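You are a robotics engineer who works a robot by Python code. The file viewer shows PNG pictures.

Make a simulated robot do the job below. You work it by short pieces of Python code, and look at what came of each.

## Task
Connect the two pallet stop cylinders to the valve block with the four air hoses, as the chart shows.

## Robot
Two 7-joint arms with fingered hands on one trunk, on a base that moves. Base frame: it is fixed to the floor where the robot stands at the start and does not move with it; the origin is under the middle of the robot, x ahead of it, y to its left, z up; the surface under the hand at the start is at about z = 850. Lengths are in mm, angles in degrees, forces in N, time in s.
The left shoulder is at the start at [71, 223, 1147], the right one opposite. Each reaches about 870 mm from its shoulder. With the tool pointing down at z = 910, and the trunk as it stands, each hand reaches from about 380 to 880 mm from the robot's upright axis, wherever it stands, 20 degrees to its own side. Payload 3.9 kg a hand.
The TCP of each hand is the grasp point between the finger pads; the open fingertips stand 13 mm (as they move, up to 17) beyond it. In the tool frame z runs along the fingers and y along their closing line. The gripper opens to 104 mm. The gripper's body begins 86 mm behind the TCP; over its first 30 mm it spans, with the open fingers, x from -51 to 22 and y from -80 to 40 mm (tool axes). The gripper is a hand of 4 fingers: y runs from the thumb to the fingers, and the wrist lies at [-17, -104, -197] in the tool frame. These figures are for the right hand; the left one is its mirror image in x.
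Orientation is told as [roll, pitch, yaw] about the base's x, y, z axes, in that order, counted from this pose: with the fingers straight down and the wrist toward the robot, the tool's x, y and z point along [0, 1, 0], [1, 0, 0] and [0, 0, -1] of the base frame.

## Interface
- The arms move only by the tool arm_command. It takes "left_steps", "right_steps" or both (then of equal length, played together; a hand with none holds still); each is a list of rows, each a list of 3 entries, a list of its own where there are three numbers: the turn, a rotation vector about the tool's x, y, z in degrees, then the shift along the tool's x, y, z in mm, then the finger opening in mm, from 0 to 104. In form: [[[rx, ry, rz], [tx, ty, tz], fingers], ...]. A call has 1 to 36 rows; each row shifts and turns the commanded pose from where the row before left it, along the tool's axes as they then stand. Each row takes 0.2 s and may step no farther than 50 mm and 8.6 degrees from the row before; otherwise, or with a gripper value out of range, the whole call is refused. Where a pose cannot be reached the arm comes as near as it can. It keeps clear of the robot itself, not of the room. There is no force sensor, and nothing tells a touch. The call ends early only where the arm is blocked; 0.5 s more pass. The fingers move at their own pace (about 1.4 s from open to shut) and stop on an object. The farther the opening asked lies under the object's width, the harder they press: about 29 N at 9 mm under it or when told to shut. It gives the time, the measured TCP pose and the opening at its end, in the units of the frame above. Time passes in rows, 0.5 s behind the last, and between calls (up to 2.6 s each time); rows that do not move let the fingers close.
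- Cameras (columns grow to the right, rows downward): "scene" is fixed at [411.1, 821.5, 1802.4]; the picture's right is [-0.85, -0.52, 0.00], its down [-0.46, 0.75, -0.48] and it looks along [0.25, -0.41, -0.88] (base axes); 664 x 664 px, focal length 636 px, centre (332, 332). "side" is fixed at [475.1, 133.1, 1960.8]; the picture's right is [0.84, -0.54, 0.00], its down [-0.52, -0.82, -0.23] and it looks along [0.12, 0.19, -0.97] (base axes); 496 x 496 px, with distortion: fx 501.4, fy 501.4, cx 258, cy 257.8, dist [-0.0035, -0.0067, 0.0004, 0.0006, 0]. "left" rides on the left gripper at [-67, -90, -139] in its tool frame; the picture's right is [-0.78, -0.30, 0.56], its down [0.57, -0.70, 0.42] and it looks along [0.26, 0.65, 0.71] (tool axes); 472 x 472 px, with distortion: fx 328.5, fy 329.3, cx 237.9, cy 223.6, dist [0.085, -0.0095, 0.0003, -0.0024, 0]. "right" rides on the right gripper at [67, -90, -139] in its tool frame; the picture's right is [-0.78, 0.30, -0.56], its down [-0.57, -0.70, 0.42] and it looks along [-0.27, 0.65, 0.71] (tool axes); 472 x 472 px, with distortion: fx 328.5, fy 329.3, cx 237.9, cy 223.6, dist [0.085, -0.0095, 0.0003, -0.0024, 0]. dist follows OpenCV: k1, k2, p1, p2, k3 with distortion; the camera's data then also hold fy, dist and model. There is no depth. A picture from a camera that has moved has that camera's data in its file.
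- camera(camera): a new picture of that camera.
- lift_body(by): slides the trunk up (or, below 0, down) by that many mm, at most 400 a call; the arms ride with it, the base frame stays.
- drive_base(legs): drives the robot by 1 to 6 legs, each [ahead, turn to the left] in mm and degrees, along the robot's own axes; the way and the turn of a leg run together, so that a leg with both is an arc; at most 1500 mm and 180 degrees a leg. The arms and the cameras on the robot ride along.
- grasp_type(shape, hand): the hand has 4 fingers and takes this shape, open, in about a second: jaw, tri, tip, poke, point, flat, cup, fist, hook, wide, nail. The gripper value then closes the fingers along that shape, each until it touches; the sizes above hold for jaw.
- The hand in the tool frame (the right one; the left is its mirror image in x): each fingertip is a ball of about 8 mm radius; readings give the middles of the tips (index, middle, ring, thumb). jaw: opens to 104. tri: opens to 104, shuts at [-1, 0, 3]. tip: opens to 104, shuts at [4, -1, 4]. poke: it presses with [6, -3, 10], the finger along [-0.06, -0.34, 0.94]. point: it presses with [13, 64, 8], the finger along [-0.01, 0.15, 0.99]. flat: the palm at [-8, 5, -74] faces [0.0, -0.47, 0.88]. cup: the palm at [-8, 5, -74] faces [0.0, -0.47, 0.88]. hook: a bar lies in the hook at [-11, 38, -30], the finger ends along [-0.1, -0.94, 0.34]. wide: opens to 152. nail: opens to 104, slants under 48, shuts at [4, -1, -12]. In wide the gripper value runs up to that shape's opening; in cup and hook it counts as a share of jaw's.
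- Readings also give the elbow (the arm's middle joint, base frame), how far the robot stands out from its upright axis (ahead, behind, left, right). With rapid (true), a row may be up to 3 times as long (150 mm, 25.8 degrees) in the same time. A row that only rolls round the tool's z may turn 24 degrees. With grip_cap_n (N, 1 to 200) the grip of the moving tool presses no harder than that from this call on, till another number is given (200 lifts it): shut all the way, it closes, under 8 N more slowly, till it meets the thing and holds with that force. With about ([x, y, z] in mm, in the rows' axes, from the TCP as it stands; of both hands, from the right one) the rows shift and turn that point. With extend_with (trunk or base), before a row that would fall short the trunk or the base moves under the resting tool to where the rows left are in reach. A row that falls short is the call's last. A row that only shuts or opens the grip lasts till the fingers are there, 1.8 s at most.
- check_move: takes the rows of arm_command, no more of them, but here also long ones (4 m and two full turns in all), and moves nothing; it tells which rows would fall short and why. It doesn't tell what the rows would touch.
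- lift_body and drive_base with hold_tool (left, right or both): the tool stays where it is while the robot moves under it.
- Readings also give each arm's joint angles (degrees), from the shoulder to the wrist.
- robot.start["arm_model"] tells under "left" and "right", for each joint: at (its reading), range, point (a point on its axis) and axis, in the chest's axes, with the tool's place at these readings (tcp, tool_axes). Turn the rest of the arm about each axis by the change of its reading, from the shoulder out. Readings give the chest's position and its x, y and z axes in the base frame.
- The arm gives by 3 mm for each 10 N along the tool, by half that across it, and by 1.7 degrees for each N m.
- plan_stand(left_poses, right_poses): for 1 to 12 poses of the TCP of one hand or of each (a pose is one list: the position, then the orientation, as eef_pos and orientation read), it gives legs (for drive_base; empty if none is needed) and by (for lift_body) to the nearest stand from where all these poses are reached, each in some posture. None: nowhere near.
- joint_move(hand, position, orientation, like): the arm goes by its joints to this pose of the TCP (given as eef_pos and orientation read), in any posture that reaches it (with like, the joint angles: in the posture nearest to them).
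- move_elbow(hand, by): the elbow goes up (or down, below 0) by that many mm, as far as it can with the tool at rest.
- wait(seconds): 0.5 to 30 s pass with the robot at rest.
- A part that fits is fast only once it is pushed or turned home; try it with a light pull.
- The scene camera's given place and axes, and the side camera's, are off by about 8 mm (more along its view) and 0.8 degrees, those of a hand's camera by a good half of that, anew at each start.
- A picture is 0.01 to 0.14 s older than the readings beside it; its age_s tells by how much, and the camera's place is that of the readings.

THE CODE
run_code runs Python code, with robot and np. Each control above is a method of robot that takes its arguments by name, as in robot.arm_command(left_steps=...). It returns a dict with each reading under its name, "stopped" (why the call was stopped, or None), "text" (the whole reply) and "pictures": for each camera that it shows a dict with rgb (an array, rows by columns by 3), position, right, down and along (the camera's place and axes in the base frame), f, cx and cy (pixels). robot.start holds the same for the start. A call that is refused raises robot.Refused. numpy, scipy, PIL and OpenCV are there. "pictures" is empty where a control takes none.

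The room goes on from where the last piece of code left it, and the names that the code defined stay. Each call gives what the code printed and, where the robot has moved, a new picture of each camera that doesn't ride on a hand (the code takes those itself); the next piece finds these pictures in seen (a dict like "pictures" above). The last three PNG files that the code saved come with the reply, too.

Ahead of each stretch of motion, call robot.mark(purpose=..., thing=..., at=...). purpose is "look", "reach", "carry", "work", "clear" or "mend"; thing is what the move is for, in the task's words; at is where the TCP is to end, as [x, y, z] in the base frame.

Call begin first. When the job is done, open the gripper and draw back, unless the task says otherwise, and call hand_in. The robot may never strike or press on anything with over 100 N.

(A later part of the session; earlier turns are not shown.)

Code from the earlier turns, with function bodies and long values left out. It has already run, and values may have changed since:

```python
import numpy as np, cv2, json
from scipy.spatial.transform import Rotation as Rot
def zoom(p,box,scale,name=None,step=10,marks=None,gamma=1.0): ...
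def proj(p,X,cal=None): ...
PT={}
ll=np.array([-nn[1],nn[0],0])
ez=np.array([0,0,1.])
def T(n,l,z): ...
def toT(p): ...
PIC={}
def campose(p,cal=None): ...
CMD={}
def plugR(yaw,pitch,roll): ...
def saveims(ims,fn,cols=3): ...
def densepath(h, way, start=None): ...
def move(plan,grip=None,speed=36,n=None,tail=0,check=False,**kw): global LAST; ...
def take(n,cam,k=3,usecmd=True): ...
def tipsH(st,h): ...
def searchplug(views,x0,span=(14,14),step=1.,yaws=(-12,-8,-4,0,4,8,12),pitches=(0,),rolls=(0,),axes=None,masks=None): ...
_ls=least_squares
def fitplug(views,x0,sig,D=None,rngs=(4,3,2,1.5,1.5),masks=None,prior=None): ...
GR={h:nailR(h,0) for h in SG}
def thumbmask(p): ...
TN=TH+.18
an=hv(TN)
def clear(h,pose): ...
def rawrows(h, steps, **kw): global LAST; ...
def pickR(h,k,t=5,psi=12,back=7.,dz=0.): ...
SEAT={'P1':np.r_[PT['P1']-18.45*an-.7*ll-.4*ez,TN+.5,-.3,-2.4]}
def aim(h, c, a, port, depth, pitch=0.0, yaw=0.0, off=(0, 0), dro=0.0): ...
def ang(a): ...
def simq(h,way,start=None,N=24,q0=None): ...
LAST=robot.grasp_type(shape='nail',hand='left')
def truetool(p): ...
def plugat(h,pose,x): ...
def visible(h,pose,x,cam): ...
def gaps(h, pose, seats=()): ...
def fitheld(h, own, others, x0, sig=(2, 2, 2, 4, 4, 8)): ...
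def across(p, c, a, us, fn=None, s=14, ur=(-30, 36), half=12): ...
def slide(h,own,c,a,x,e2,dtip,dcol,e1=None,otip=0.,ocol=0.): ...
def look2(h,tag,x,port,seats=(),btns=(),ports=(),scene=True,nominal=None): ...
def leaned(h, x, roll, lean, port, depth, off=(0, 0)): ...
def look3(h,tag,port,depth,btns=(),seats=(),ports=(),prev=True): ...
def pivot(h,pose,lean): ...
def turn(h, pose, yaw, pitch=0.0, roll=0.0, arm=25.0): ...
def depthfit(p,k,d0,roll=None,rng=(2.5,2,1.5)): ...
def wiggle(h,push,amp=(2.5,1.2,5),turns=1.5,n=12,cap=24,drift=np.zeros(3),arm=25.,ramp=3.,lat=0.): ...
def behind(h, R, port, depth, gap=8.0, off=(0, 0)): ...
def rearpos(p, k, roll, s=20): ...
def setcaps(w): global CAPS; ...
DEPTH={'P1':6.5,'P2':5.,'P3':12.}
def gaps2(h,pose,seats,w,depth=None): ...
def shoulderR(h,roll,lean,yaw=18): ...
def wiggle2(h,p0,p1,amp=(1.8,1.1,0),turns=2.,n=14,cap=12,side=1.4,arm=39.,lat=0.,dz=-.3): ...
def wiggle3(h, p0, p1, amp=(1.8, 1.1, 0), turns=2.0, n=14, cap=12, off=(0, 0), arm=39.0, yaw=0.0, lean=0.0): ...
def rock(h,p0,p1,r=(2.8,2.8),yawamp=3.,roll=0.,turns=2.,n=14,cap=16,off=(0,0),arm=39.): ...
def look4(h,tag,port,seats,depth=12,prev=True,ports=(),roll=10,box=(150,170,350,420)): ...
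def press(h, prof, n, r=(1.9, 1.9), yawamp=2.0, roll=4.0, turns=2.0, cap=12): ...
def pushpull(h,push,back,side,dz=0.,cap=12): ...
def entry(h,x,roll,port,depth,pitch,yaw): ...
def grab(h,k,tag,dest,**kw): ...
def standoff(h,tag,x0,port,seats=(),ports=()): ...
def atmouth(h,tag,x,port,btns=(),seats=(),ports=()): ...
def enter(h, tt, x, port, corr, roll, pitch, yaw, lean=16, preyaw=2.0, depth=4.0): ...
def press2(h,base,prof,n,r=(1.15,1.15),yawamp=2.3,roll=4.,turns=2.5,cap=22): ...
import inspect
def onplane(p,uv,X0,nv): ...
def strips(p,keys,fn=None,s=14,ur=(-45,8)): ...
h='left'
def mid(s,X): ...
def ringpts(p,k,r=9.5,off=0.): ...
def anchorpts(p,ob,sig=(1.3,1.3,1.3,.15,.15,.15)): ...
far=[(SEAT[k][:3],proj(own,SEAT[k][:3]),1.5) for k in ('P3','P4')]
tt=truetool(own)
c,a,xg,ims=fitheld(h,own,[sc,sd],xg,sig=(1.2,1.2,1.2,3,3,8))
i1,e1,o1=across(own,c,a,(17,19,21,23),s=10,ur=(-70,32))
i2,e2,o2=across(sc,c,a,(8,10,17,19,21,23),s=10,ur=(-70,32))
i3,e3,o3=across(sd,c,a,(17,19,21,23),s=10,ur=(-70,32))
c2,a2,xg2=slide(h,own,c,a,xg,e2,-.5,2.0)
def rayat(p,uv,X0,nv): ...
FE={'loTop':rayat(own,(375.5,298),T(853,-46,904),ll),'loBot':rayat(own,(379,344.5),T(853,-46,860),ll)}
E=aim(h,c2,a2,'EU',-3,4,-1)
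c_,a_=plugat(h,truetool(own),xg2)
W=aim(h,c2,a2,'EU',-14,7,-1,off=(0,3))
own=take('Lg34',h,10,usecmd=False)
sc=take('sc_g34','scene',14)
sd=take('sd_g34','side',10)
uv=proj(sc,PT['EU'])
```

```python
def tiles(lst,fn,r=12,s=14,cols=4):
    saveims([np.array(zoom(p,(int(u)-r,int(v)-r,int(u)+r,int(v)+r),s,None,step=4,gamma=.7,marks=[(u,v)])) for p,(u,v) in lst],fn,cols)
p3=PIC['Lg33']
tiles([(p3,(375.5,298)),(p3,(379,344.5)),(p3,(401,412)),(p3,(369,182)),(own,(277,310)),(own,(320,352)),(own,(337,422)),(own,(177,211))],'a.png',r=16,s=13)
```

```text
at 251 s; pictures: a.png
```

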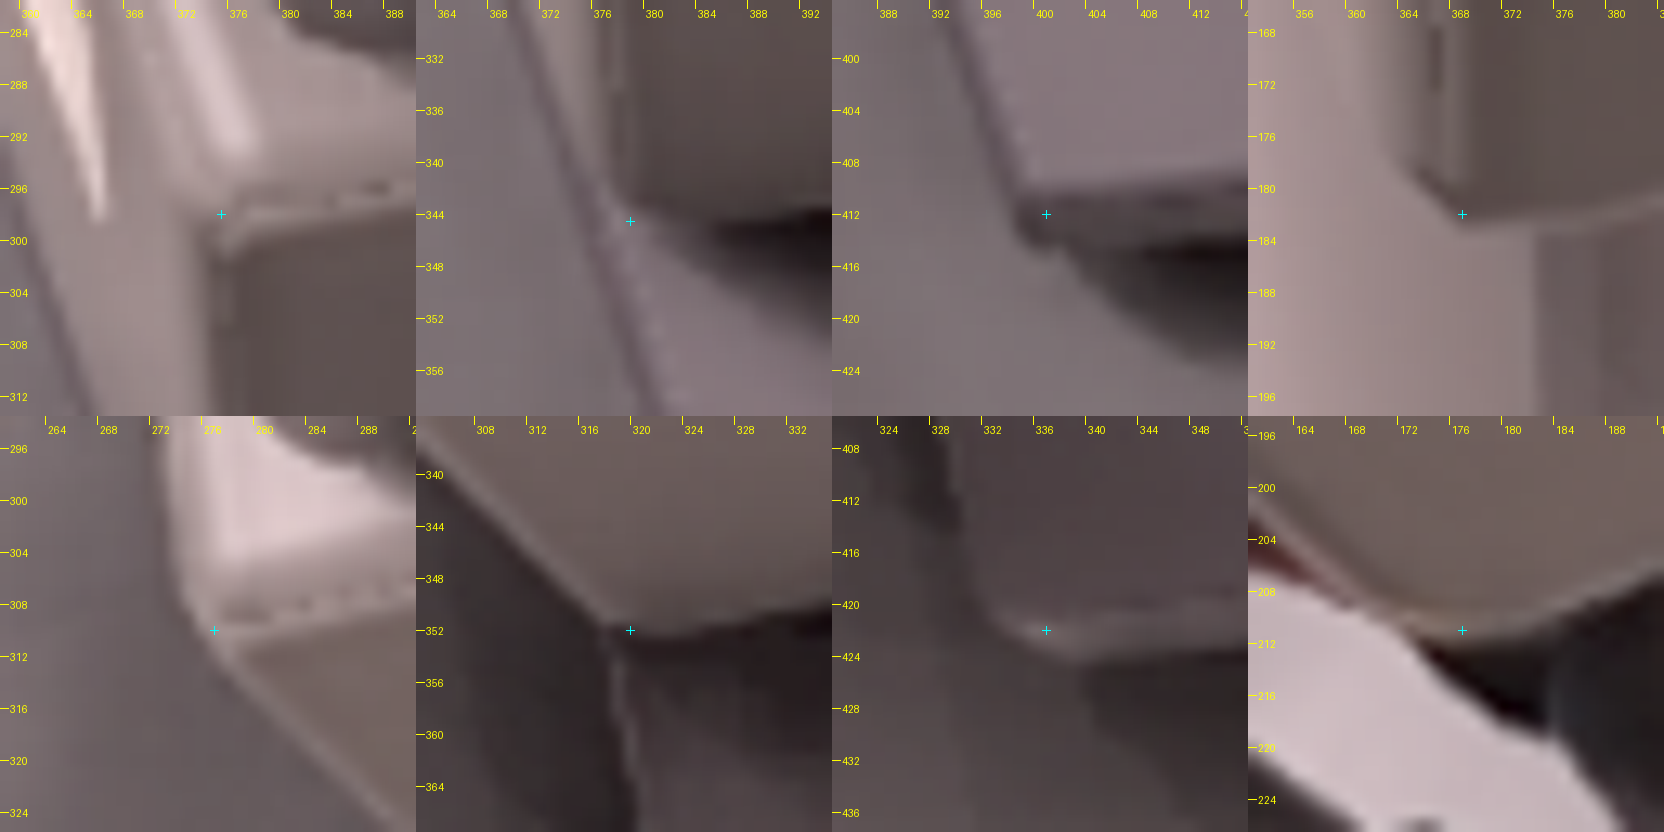

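```python
F3={'loTop':((376.7,301.3),(278.7,312.5),T(853,-46,915),ll),'loBot':((379.5,343.8),(320.7,351.7),T(853,-46,860),ll),'plate':((400.5,414.8),(338.5,423.7),T(853,-76,850.5),ez),'hiBot':((369.7,182),(177,209.7),T(853,-46,975),ll)}
FE={k:onplane(p3,v[0],v[2],v[3]) for k,v in F3.items()}; print({k:toT(v).round(1).tolist() for k,v in FE.items()})
anchorpts(own,[(FE[k],F3[k][1],1.2 if k=='hiBot' else .6) for k in FE])
tt=truetool(own); print('true-read',toT(tt[0]-own['tool'][0]),'standoff true-read',toT(truetool(p3)[0]-p3['tool'][0]))
c,a=plugat(h,tt,xg2); print('tip',toT(c+25*a-PT['EU']),ang(a))
saveims([across(own,c,a,(13,14),s=10,ur=(-70,32))[0],across(sc,c,a,(9,11,15,17,19,21),s=10,ur=(-70,32))[0]],'a.png',1)
m=lambda p:np.array(zoom(p,(190,245,280,315),8,None,gamma=.7)); saveims([m(p3),m(own)],'b.png',2)
```

```text
{'loTop': [854.8, -46.0, 912.4], 'loBot': [854.6, -46.0, 862.6], 'plate': [854.0, -72.8, 850.5], 'hiBot': [854.8, -46.0, 978.3]}
anchor Lg34 [[1.7, 0.2], [-1.6, -0.6], [0.5, 0.1], [-2.0, 0.3]] [ 0.1  -0.28 -1.48  0.08 -0.01 -0.08]
true-read [ 0.74 -0.48  1.25] standoff true-read [ 0.43 -0.81  1.07]
tip [-3.15 -0.01  2.17] (-0.9, 4.5)
across Lg34 dir [-0.03  0.85  0.53] [(13, -2.92, 6.0), (14, -2.98, 3.5)]
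across sc_g34 dir [-0.06 -0.77  0.63] [(9, -2.71, 8.5), (11, -1.25, 11.4), (15, -1.94, 6.5), (17, -1.37, 6.8), (19, -0.76, 8.7), (21, -1.46, 8.6)]
at 251 s; pictures: a.png, b.png
```

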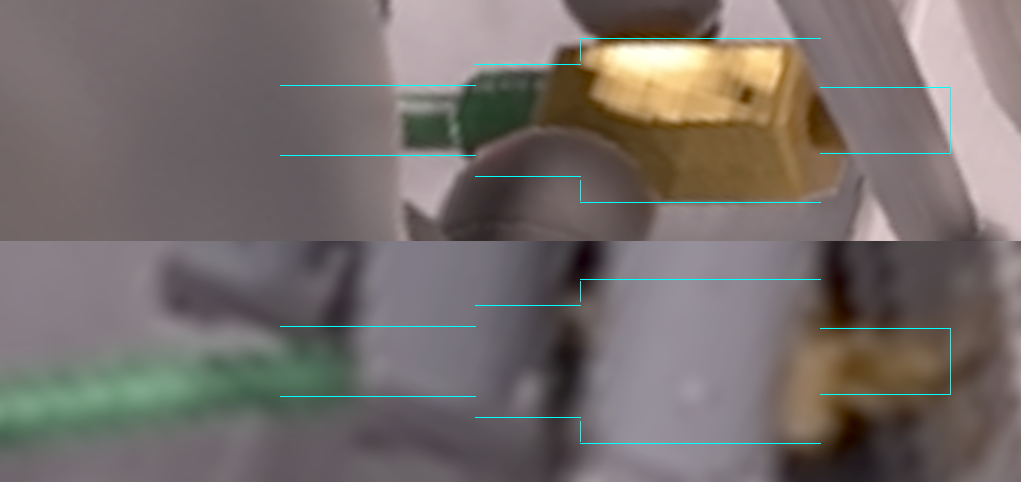

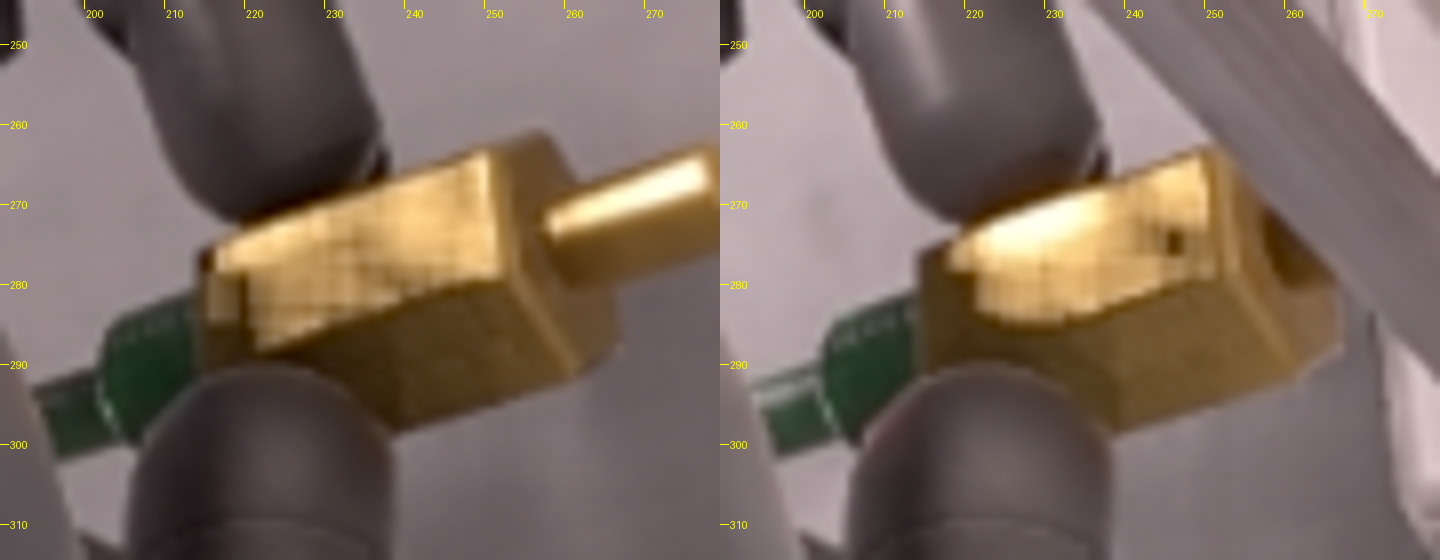

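```python
src=inspect.getsource(gaps).replace('(850,904)','(850,916)').replace('(904,975)','(916,976)'); exec(src)
for lean in (16,19): print(lean,gaps2(h,leaned(h,xg2,-5,lean,'EU',12),[],8),gaps2(h,leaned(h,xg2,-5,lean,'EU',14),[],8))
robot.mark(purpose='work',thing='green hose plug into EXIT STOP UP',at=list(leaned(h,xg2,-5,18,'EU',4)[0]))
enter(h,tt,xg2,'EU',(.4,-.7),-5,2.5,-.5,lean=18,preyaw=.5)
own=take('Lg35',h,8,usecmd=False); sc=take('sc_g35','scene',12)
print('tips',tipsH(LAST,h).round(1).tolist())
zoom(own,(0,0,472,472),2,'a.png',step=50,gamma=.7,marks=[proj(own,X) for X in FE.values()])
uv=proj(sc,PT['EU']); zoom(sc,(uv[0]-20,uv[1]-25,uv[0]+50,uv[1]+30),12,'b.png',gamma=.7,marks=[uv])
```

```text
16 {'Elo': (3.9, 6), 'Erods': (11.7, 6), 'chart': 73.0} {'Elo': (1.9, 6), 'Erods': (10.0, 6), 'chart': 71.0}
19 {'Elo': (4.2, 6), 'Erods': (12.7, 6), 'chart': 82.1} {'Elo': (2.2, 6), 'Erods': (10.9, 6), 'chart': 80.1}
left pinch [822.92 -10.2  886.16] err [-2.09 -0.1  -0.88] [-0.32  0.59  0.02] w 9.1 tips [-7.9, 10.9, -11.6] [1.8, -15.0, -12.9] q [ 34.   6.  -4.  47. -27. -94. 144.]
t 252.3 stopped None
tips [[3.9, 11.9, -0.4], [-5.8, -14.0, 0.9]]
at 252 s; pictures: scene, side, a.png, b.png
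```

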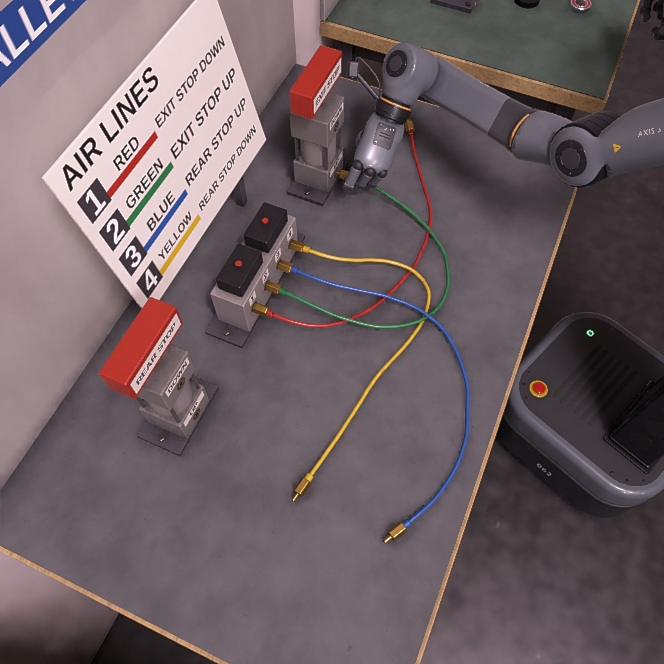

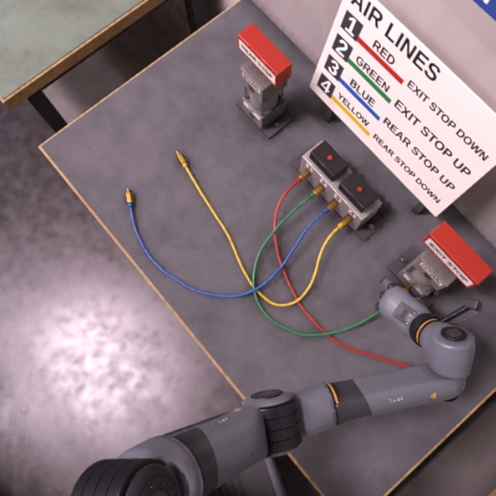

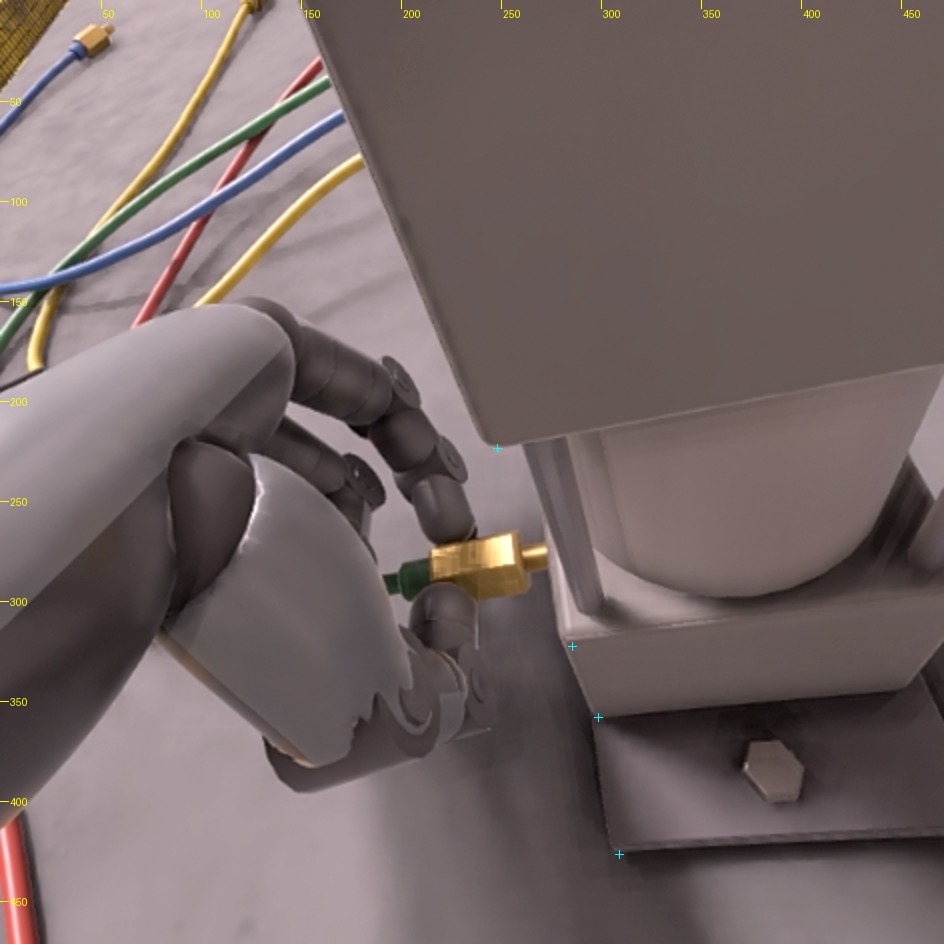

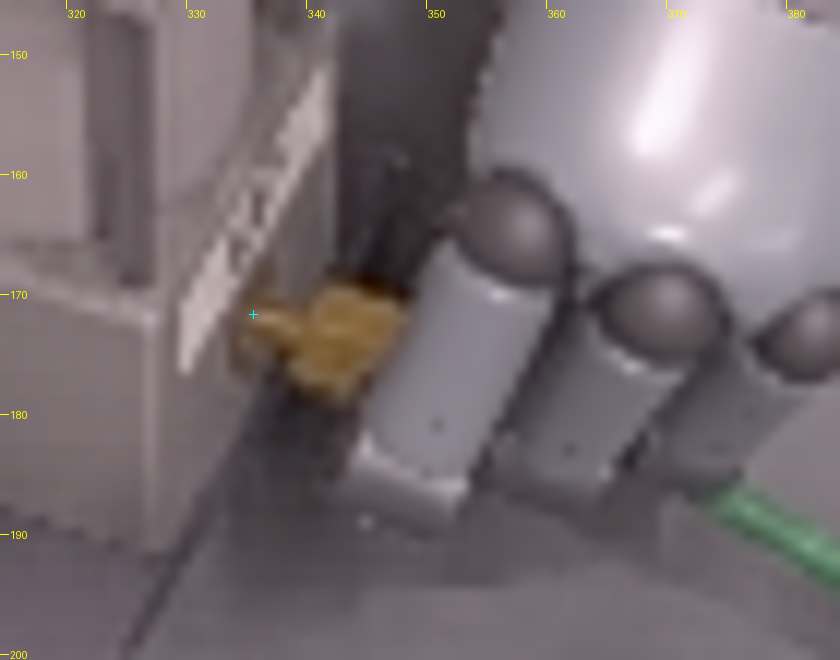

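```python
tiles([(own,proj(own,FE[k])-[0,2]) for k in FE],'a.png',r=16,s=13)
```

```text
at 252 s; pictures: a.png
```

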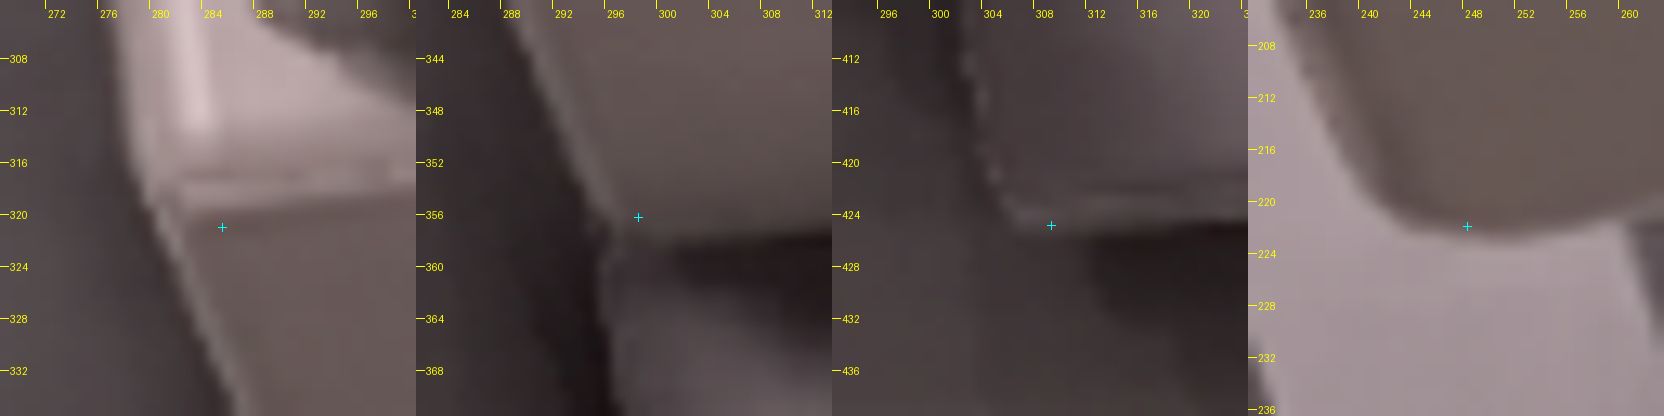

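```python
uvs={'loTop':(283.3,321),'loBot':(298.2,357.2),'plate':(307.8,425.3),'hiBot':(247,221)}
anchorpts(own,[(FE[k],uvs[k],1.2 if k=='hiBot' else .6) for k in FE])
tt=truetool(own); print('true-read',toT(tt[0]-own['tool'][0]),'true-cmd',toT(tt[0]-CMD[h][0]))
x0=np.r_[PT['EU']-23*an,TN,2,3]
x1=searchplug([own],x0,(3,2),.7,yaws=(-3,0,3),pitches=(0,),rolls=(-10,0,10,20),axes=(an,ll),masks=[thumbmask(own)])
w,sg,D,ims=fitplug([own,sc],x1,np.array([2,1,1,3,3,8]),rngs=(2,1.5,1.5),masks=[thumbmask(own),thumbmask(sc)]); c=w[:3]; a=plugR(*w[3:])[:,0]
print('tip',toT(c+25*a-PT['EU']),ang(a),w[5])
cc=PT['EU']+((c-PT['EU'])@an)*an
saveims([across(own,cc,an,(14,16),s=10,ur=(-70,32))[0],across(sc,cc,an,(5,8,15,17,19),s=10,ur=(-70,32))[0]],'a.png',1); saveims(ims,'b.png',2)
```

```text
anchor Lg35 [[0.8, 0.2], [-0.8, -0.3], [0.2, 0.0], [-0.9, 0.1]] [ 0.5   0.68 -0.16  0.02  0.01 -0.03]
true-read [ 0.46 -0.59 -0.37] true-cmd [-1.61 -0.33 -1.12]
tip [ 2.61 -0.45  1.06] (-0.5, 5.4) 0.15959787479344278
across Lg35 dir [-0.    0.89  0.46] [(14, -0.19, 6.0), (16, -0.2, 5.9)]
across sc_g35 dir [ 0.   -0.76  0.65] [(5, 1.12, 10.1), (8, 0.59, 8.5), (15, -1.29, 7.9), (17, -0.84, 8.2), (19, -0.47, 6.4)]
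at 252 s; pictures: a.png, b.png
```

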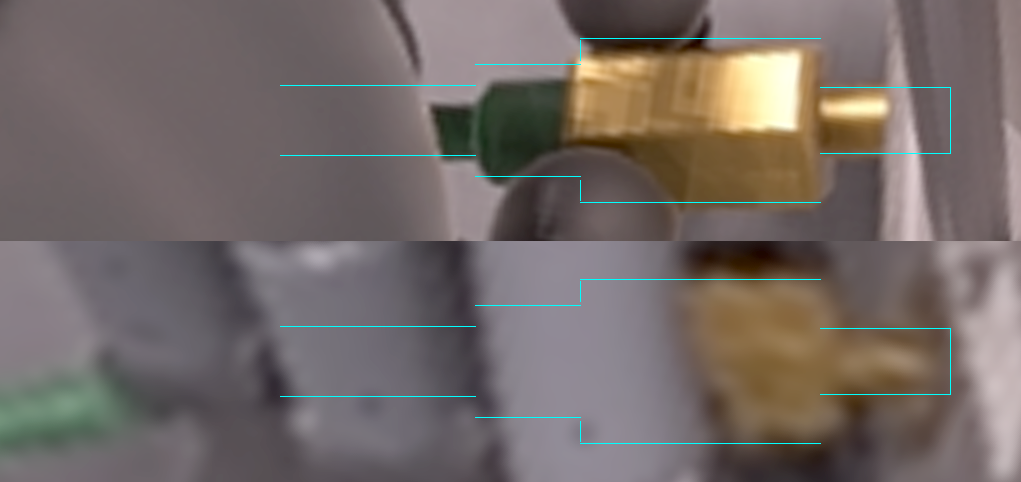

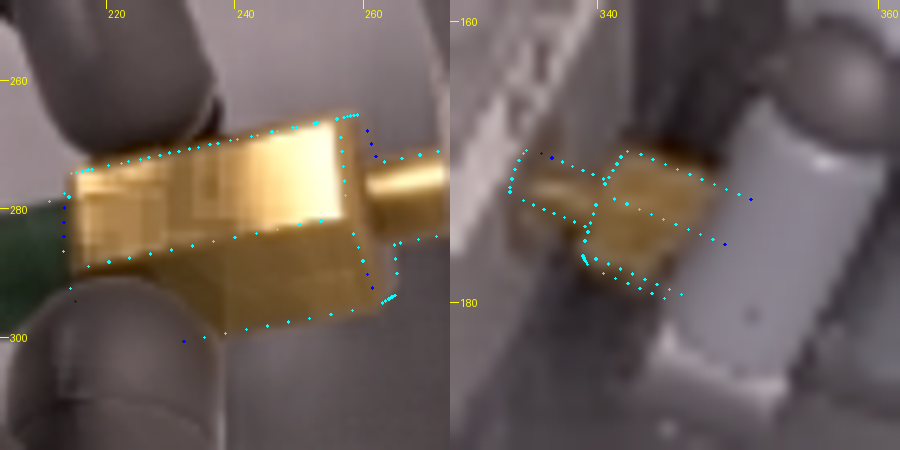

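```python
robot.mark(purpose='work',thing='green hose plug into EXIT STOP UP',at=list(CMD[h][0]+14*an))
press2(h,CMD[h],[(.15,2,.6,.8),(.45,6.5,.5,1.3),(.92,12,.3,1.6),(1,12,.3,1.6)],18,turns=3.,cap=22)
def lookE(tag,port,depth=12,prevtag=None):
    own=take('L'+tag,h,8,usecmd=False); sc=take('sc_'+tag,'scene',12); print('tips',tipsH(LAST,h).round(1).tolist())
    zoom(own,(130,150,370,440),3.5,'a.png',step=20,gamma=.7,marks=[proj(own,X) for X in FE.values()])
    cc=PT[port]+(depth-25)*an
    saveims([across(own,cc,an,(),s=10,ur=(-60,32))[0],across(sc,cc,an,(),s=10,ur=(-60,32))[0]],'b.png',1)
    tiles([(own,proj(own,FE[k])) for k in FE],'c.png',r=16,s=13); return own,sc
own,sc=lookE('g36','EU')
```

```text
left pinch [830.39 -10.21 886.67] err [-6.64 -0.54 -1.98] [-0.77  0.61  0.21] w 7.0 tips [-8.2, 10.0, -10.4] [2.3, -13.7, -13.5] q [ 37.   7.  -4.  43. -26. -93. 145.]
t 256.5 stopped None
tips [[4.2, 11.0, -1.6], [-6.3, -12.7, 1.5]]
across Lg36 dir [-0.    0.89  0.45] []
across sc_g36 dir [ 0.   -0.76  0.65] []
at 256 s; pictures: scene, side, a.png, b.png, c.png
```

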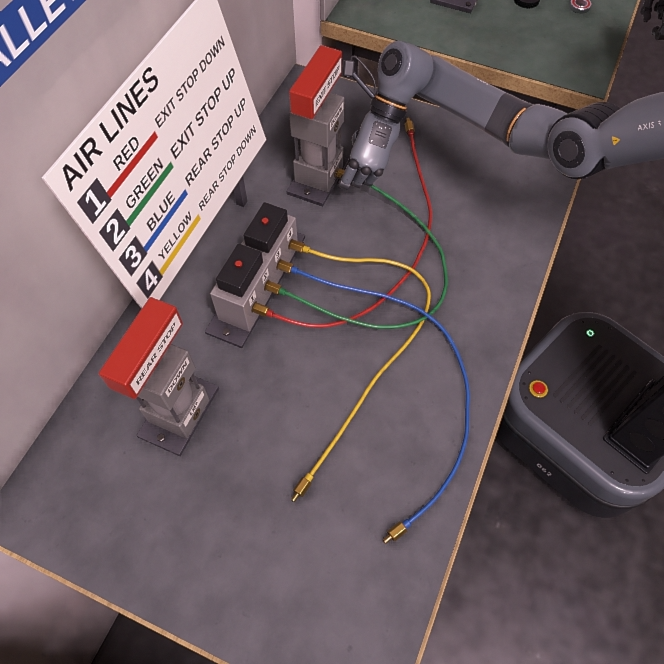

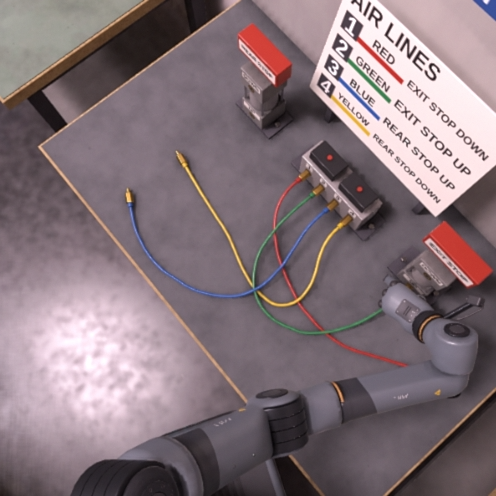

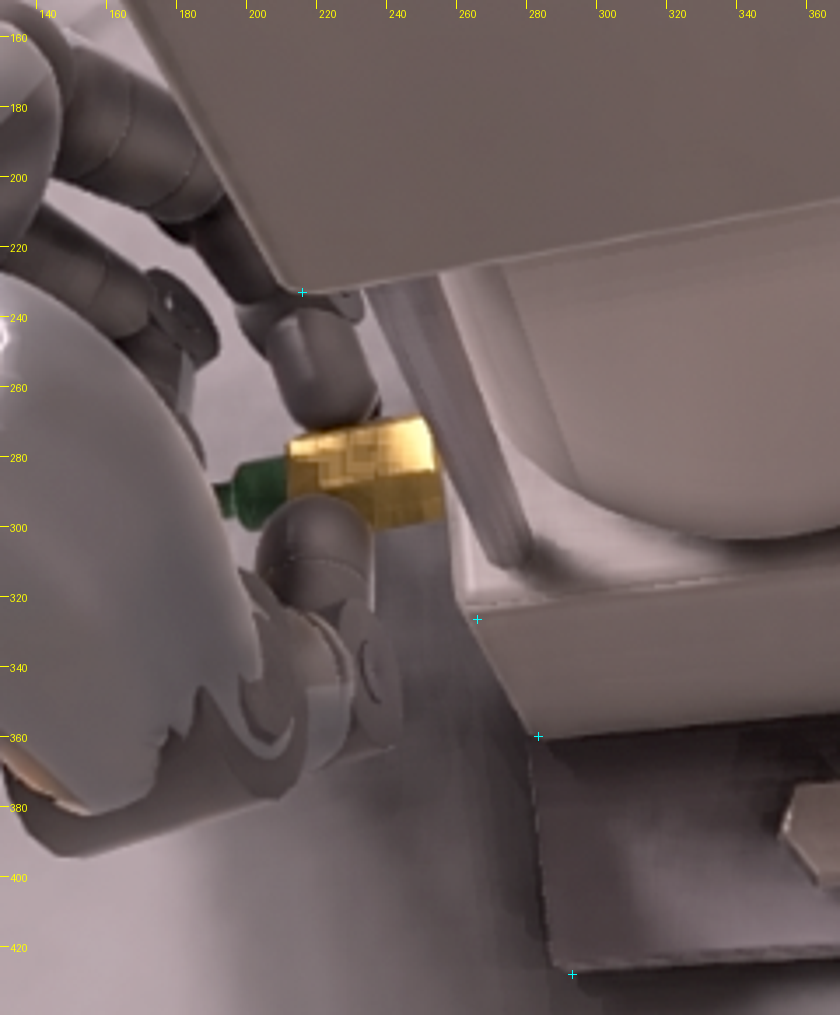

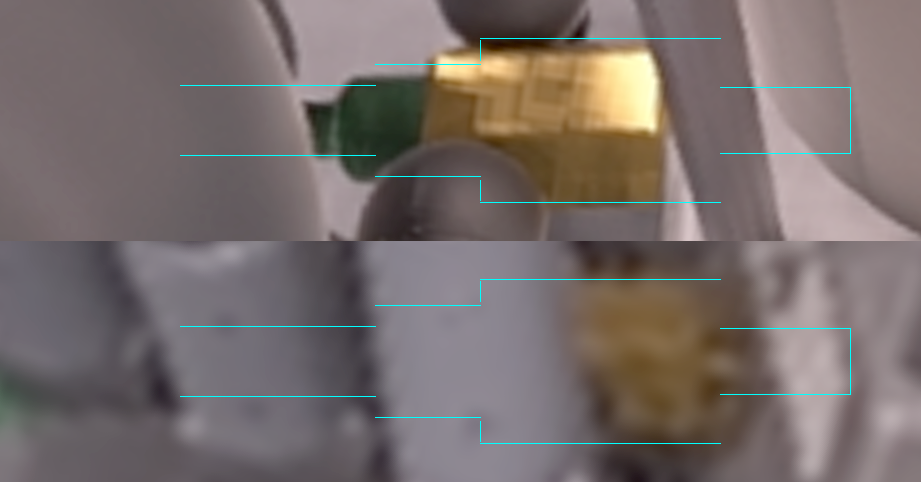

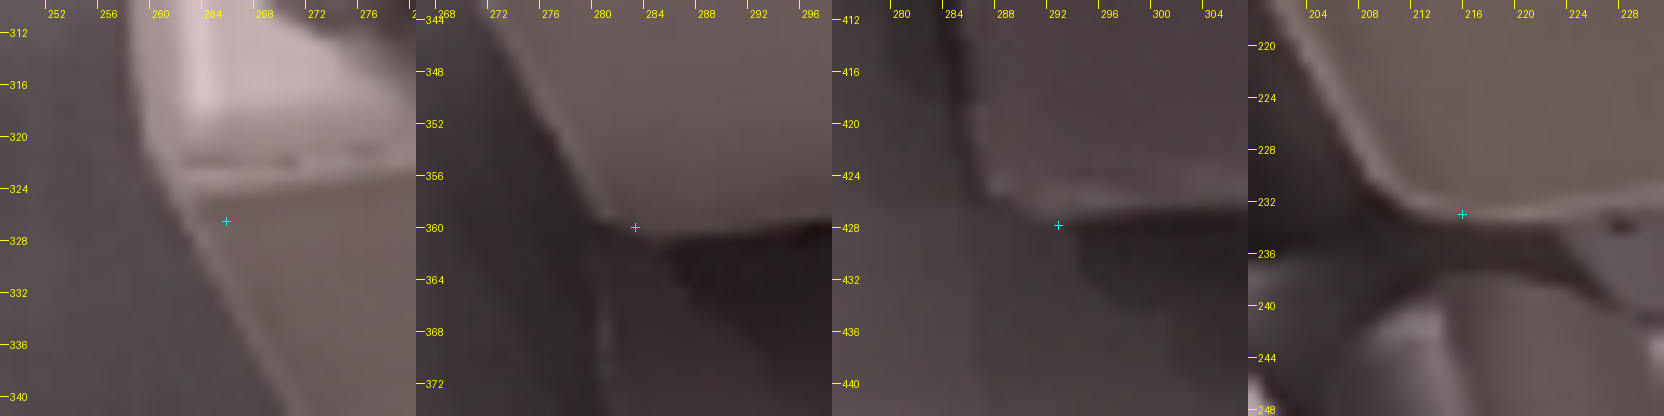

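```python
press2(h,CMD[h],[(.3,1.,0,.3),(.9,4.,.1,.4),(1,4.,.1,.4)],15,r=(1.3,1.3),turns=2.5,cap=25)
own,sc=lookE('g37','EU')
```

```text
left pinch [837.14 -10.48 887.37] err [-3.8  -0.88 -1.68] [-0.52  0.29 -0.07] w 5.8 tips [-8.2, 10.0, -10.4] [1.2, -13.3, -13.1] q [ 38.   7.  -3.  42. -27. -92. 145.]
t 260.0 stopped None
tips [[4.2, 11.0, -1.6], [-5.2, -12.3, 1.1]]
across Lg37 dir [-0.    0.89  0.46] []
across sc_g37 dir [ 0.   -0.76  0.65] []
at 260 s; pictures: scene, side, a.png, b.png, c.png
```

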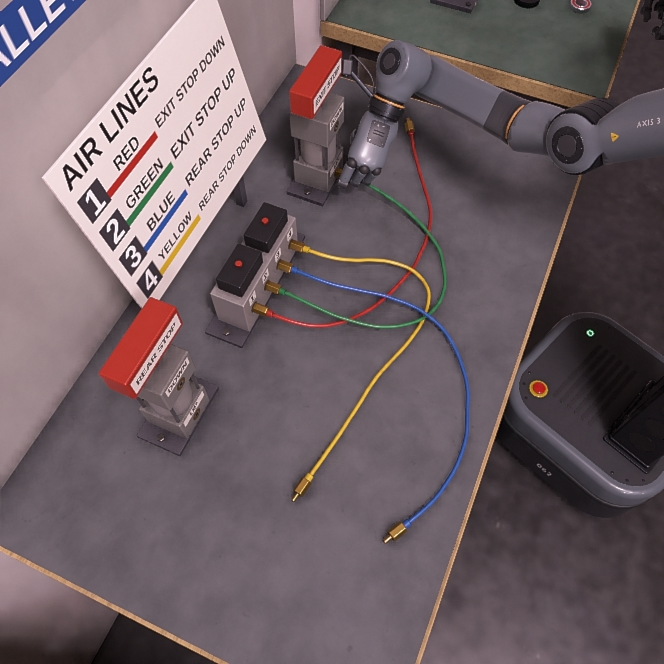

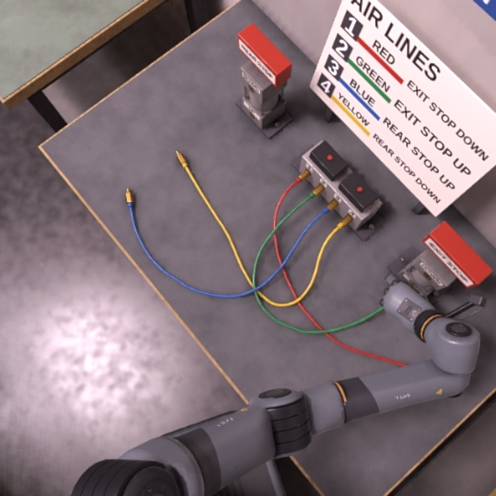

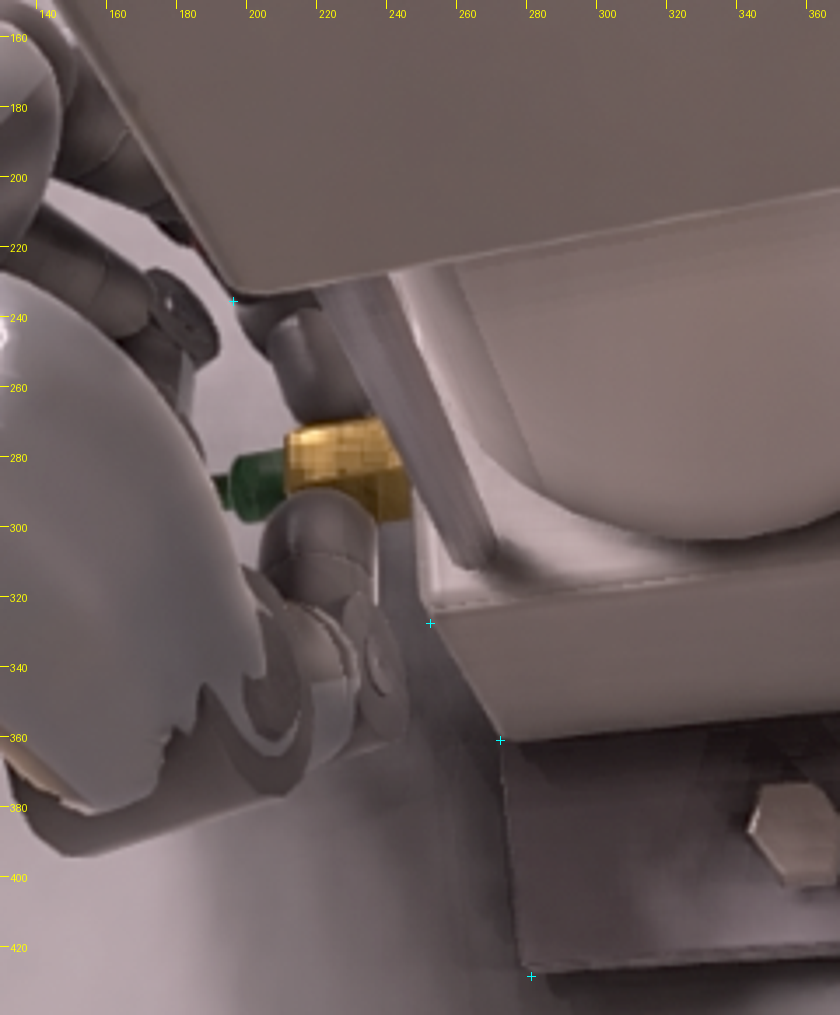

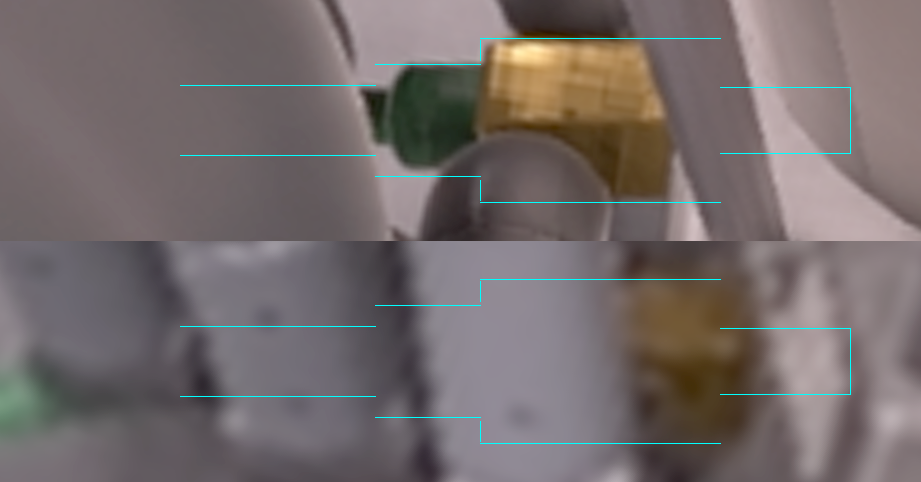

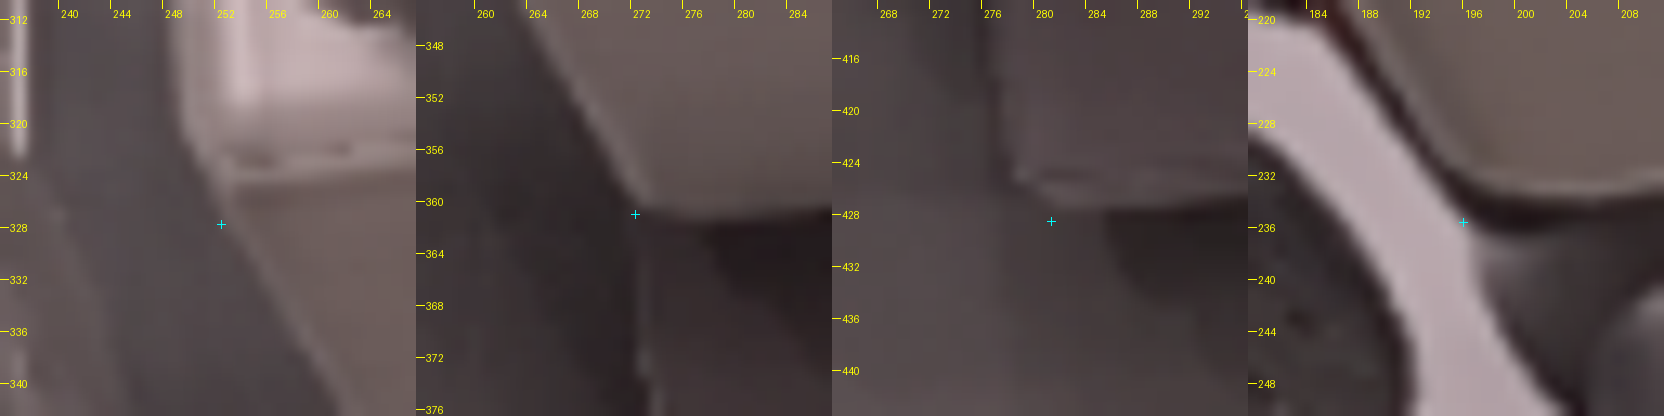

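```python
uvs={'loTop':(254.3,326.3),'loBot':(274.5,360.6),'plate':(281.5,427.2),'hiBot':(199.3,232)}
anchorpts(own,[(FE[k],uvs[k],1.2 if k=='hiBot' else .6) for k in FE])
print('depth',rearpos(own,'EU',0), 'before',rearpos(PIC['Lg35'],'EU',0), 'true-cmd',toT(truetool(own)[0]-CMD[h][0]))
robot.mark(purpose='work',thing='green hose plug in EXIT STOP UP',at=list(CMD[h][0]-8*an))
p,R=CMD[h]; p1=p+2*an-.2*ll; p2=p-8*an+.2*ll-1.2*ez
rawrows(h,[(((p+p1)/2,R),0),((p1,R),0),((p1+1e-3*an,R),0),((p1*.65+p2*.35,R),0),((p1*.25+p2*.75,R),0),((p2,R),0)],grip_cap_n=20)
own2=take('Lg38',h,8,usecmd=False)
saveims([np.array(zoom(PIC[k],(180,220,300,380),5,None,step=10,gamma=.8)) for k in ('Lg37','Lg38')],'a.png',2)
```

```text
anchor Lg37 [[-0.1, -0.0], [-0.9, -0.6], [1.1, 0.3], [-0.2, 0.8]] [-0.71  0.7   0.06  0.04 -0.01 -0.1 ]
depth 13.399999999999999 before 3.25 true-cmd [-5.57 -0.6  -2.86]
left pinch [833.61 -10.78 886.67] err [ 0.72 -1.39 -1.18] [-0.62  0.03 -0.47] w 6.4 tips [-8.2, 10.0, -10.4] [-1.4, -14.7, -12.6] q [ 36.   6.  -3.  44. -27. -93. 144.]
t 261.7 stopped None
at 262 s; pictures: scene, side, a.png
```

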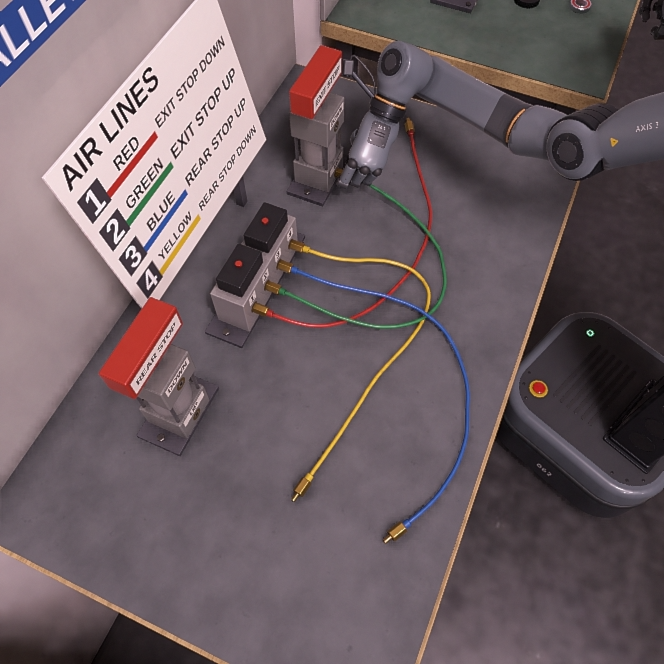

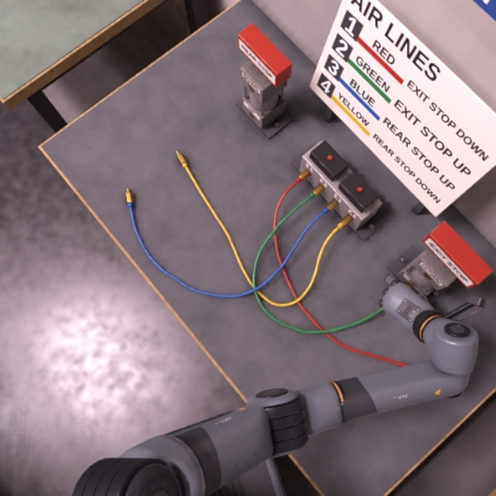

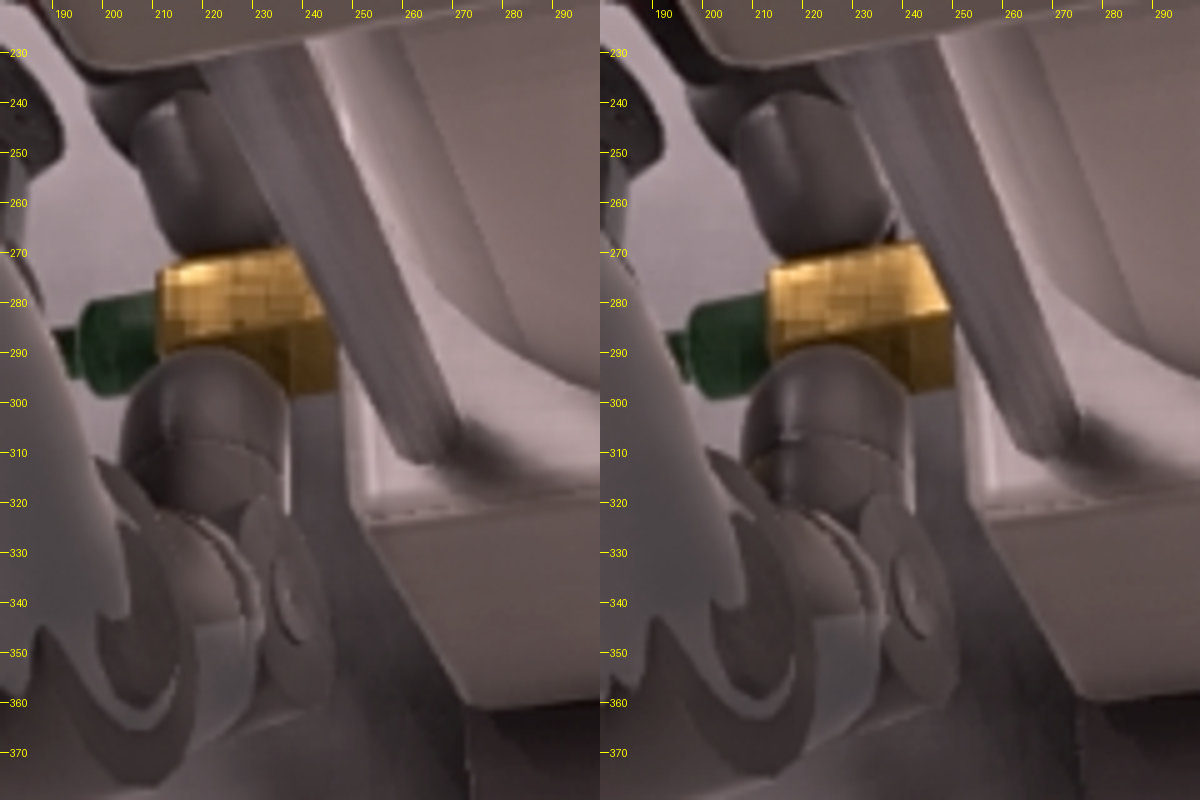

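```python
DEPTH['EU']=12.; SEAT['EU']=np.r_[PT['EU']-13*an,TN,.3,0.]
p,R=CMD[h]; up=(R@GR[h].T)@ez; print(toT(up))
hov=pickR(h,'redR',dz=28,back=8)
def between(Ra,Rb,s): return Rot.from_rotvec(s*Rot.from_matrix(Rb@Ra.T).as_rotvec()).as_matrix()@Ra
way=[(p+30*up-10*an,R),(T(788,-60,912),between(R,hov[1],.3)),(hov[0]+T(0,35,28),between(R,hov[1],.85)),hov]
simq(h,way); f,L=densepath(h,way)
for u in np.linspace(0,.6,9): print(round(u,2),gaps2(h,f(u),['EU'],24))
q0=None
g=pickR(h,'redR',back=8); xr0=np.array([6.5,-3.6,-4.5,-15.5,-1,0.])
SO=entry(h,xr0,-3,'ED',-36,14,-1); SO=(SO[0]+10*ez,SO[1])
way2=[(T(755,-150,900),between(g[1],SO[1],.3)),(T(738,-75,960),between(g[1],SO[1],.7)),(SO[0]-35*an-12*ll,between(g[1],SO[1],.95)),SO]
print('carry'); simq(h,[hov,g]+way2+[entry(h,xr0,-3,'ED',0,4,-1),leaned(h,xr0,-3,18,'ED',12)],start=hov,q0=[15,5,-35,80,-35,-90,100],N=30)
print([ (j['range']) for j in robot.start['arm_model']['left']['joints']] if 'joints' in robot.start['arm_model']['left'] else robot.start['arm_model']['left'])
```

```text
[-0.35 -0.08  0.93]
  0.12 [  31.    4.   -2.   58.  -32. -100.  140.] 0.0 elbow [ 433.  -11. 1094.] tcp [811. -12. 904.]
  0.25 [  27.    2.   -3.   64.  -34. -100.  132.] 0.0 elbow [ 415.  -12. 1083.] tcp [798. -33. 910.]
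  0.38 [ 24.   1.  -6.  69. -35. -98. 122.] 0.0 elbow [ 400.  -12. 1075.] tcp [788. -60. 912.]
  0.50 [ 23.   0.  -9.  71. -35. -96. 115.] 0.0 elbow [ 392.  -12. 1071.] tcp [782. -84. 911.]
  0.62 [ 22.   0. -12.  73. -34. -93. 107.] 0.0 elbow [ 387.  -12. 1069.] tcp [ 776. -108.  910.]
  0.75 [ 22.   0. -14.  74. -32. -91. 100.] 0.0 elbow [ 385.  -12. 1068.] tcp [ 772. -133.  906.]
  0.88 [ 22.   0. -17.  73. -30. -88.  94.] 0.0 elbow [ 386.  -14. 1069.] tcp [ 768. -160.  901.]
  1.00 [ 24.   0. -20.  67. -27. -82.  91.] 0.0 elbow [ 394.  -21. 1074.] tcp [ 768. -190.  874.]
0.0 {'Elo': (3.3, 6), 'Erods': (13.2, 6), 'chart': 78.8, 'EU': (4.8, 5)}
0.08 {'chart': 98.8, 'EU': (20.0, 5)}
0.15 {'chart': 110.5, 'EU': (29.6, 0)}
0.22 {'chart': 122.3, 'EU': (31.0, 0)}
0.3 {'chart': 134.9, 'EU': (36.0, 0)}
0.38 {'chart': 145.8, 'EU': (44.3, 0)}
0.45 {'chart': 154.6, 'EU': (51.4, 1)}
0.52 {'chart': 163.7, 'EU': (60.9, 1)}
0.6 {'chart': 172.8, 'EU': (71.5, 4)}
carry
  0.10 [ 25.   4. -26.  63. -21. -81.  97.] 0.0 elbow [ 405.   -8. 1077.] tcp [ 767. -188.  849.]
  0.20 [ 23.   3. -23.  70. -25. -90. 103.] 0.0 elbow [ 397.   -5. 1072.] tcp [ 760. -166.  880.]
  0.30 [ 22.   2. -19.  75. -28. -98. 108.] 0.0 elbow [ 390.   -6. 1069.] tcp [ 752. -140.  910.]
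  0.40 [  20.    1.  -16.   80.  -32. -105.  112.] 0.0 elbow [ 381.   -7. 1065.] tcp [ 742. -111.  934.]
  0.50 [  20.   -1.  -11.   83.  -36. -110.  115.] 0.0 elbow [ 379.  -11. 1065.] tcp [738. -80. 957.]
  0.60 [  23.   -2.   -4.   83.  -39. -114.  118.] 0.0 elbow [ 388.  -18. 1071.] tcp [743. -45. 980.]
  0.70 [  25.   -2.    3.   81.  -42. -114.  120.] 0.0 elbow [ 399.  -25. 1078.] tcp [754. -16. 990.]
  0.80 [  35.    0.    9.   67.  -40. -112.  121.] 0.0 elbow [ 442.  -35. 1107.] tcp [798.  -8. 989.]
  0.90 [  45.    3.   14.   51.  -39. -111.  120.] 0.0 elbow [ 480.  -44. 1144.] tcp [823.  -9. 986.]
  1.00 [  39.   -1.   13.   60.  -44. -104.  127.] 0.0 elbow [ 453.  -45. 1119.] tcp [833.  -9. 988.]
{'at': [2.58, 70.91, 52.96, 125.01, 85.82, -112.73, 21.27], 'range': [[-66.0, 170.0], [-23.0, 147.0], [-147.0, 147.0], [2.0, 144.0], [-164.0, 164.0], [-115.0, 115.0], [-172.0, 172.0]], 'point': [[69.8, 153.4, 0.1], [70.7, 222.9, 0.1], [73.1, 304.8, -28.2], [95.5, 503.6, -71.0], [155.5, 494.5, 24.4], [278.5, 474.3, 229.3], [311.6, 474.3, 185.4]], 'axis': [[0.0, -0.9553, -0.2957], [0.999, -0.0133, 0.0432], [-0.0267, -0.9449, 0.3263], [0.8193, -0.2077, -0.5344], [-0.4538, 0.3348, -0.8258], [-0.2898, -0.9318, -0.2185], [-0.602, 0.0, 0.7985]], 'slides': [False, False, False, False, False, False, False], 'tcp': [382.9, 457.5, 32.8], 'tool_axes': [[0.0001, 1.0, 0.0001], [1.0, -0.0001, 0.0002], [0.0002, 0.0001, -1.0]]}
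at 262 s; pictures: none, as the robot has not moved
```

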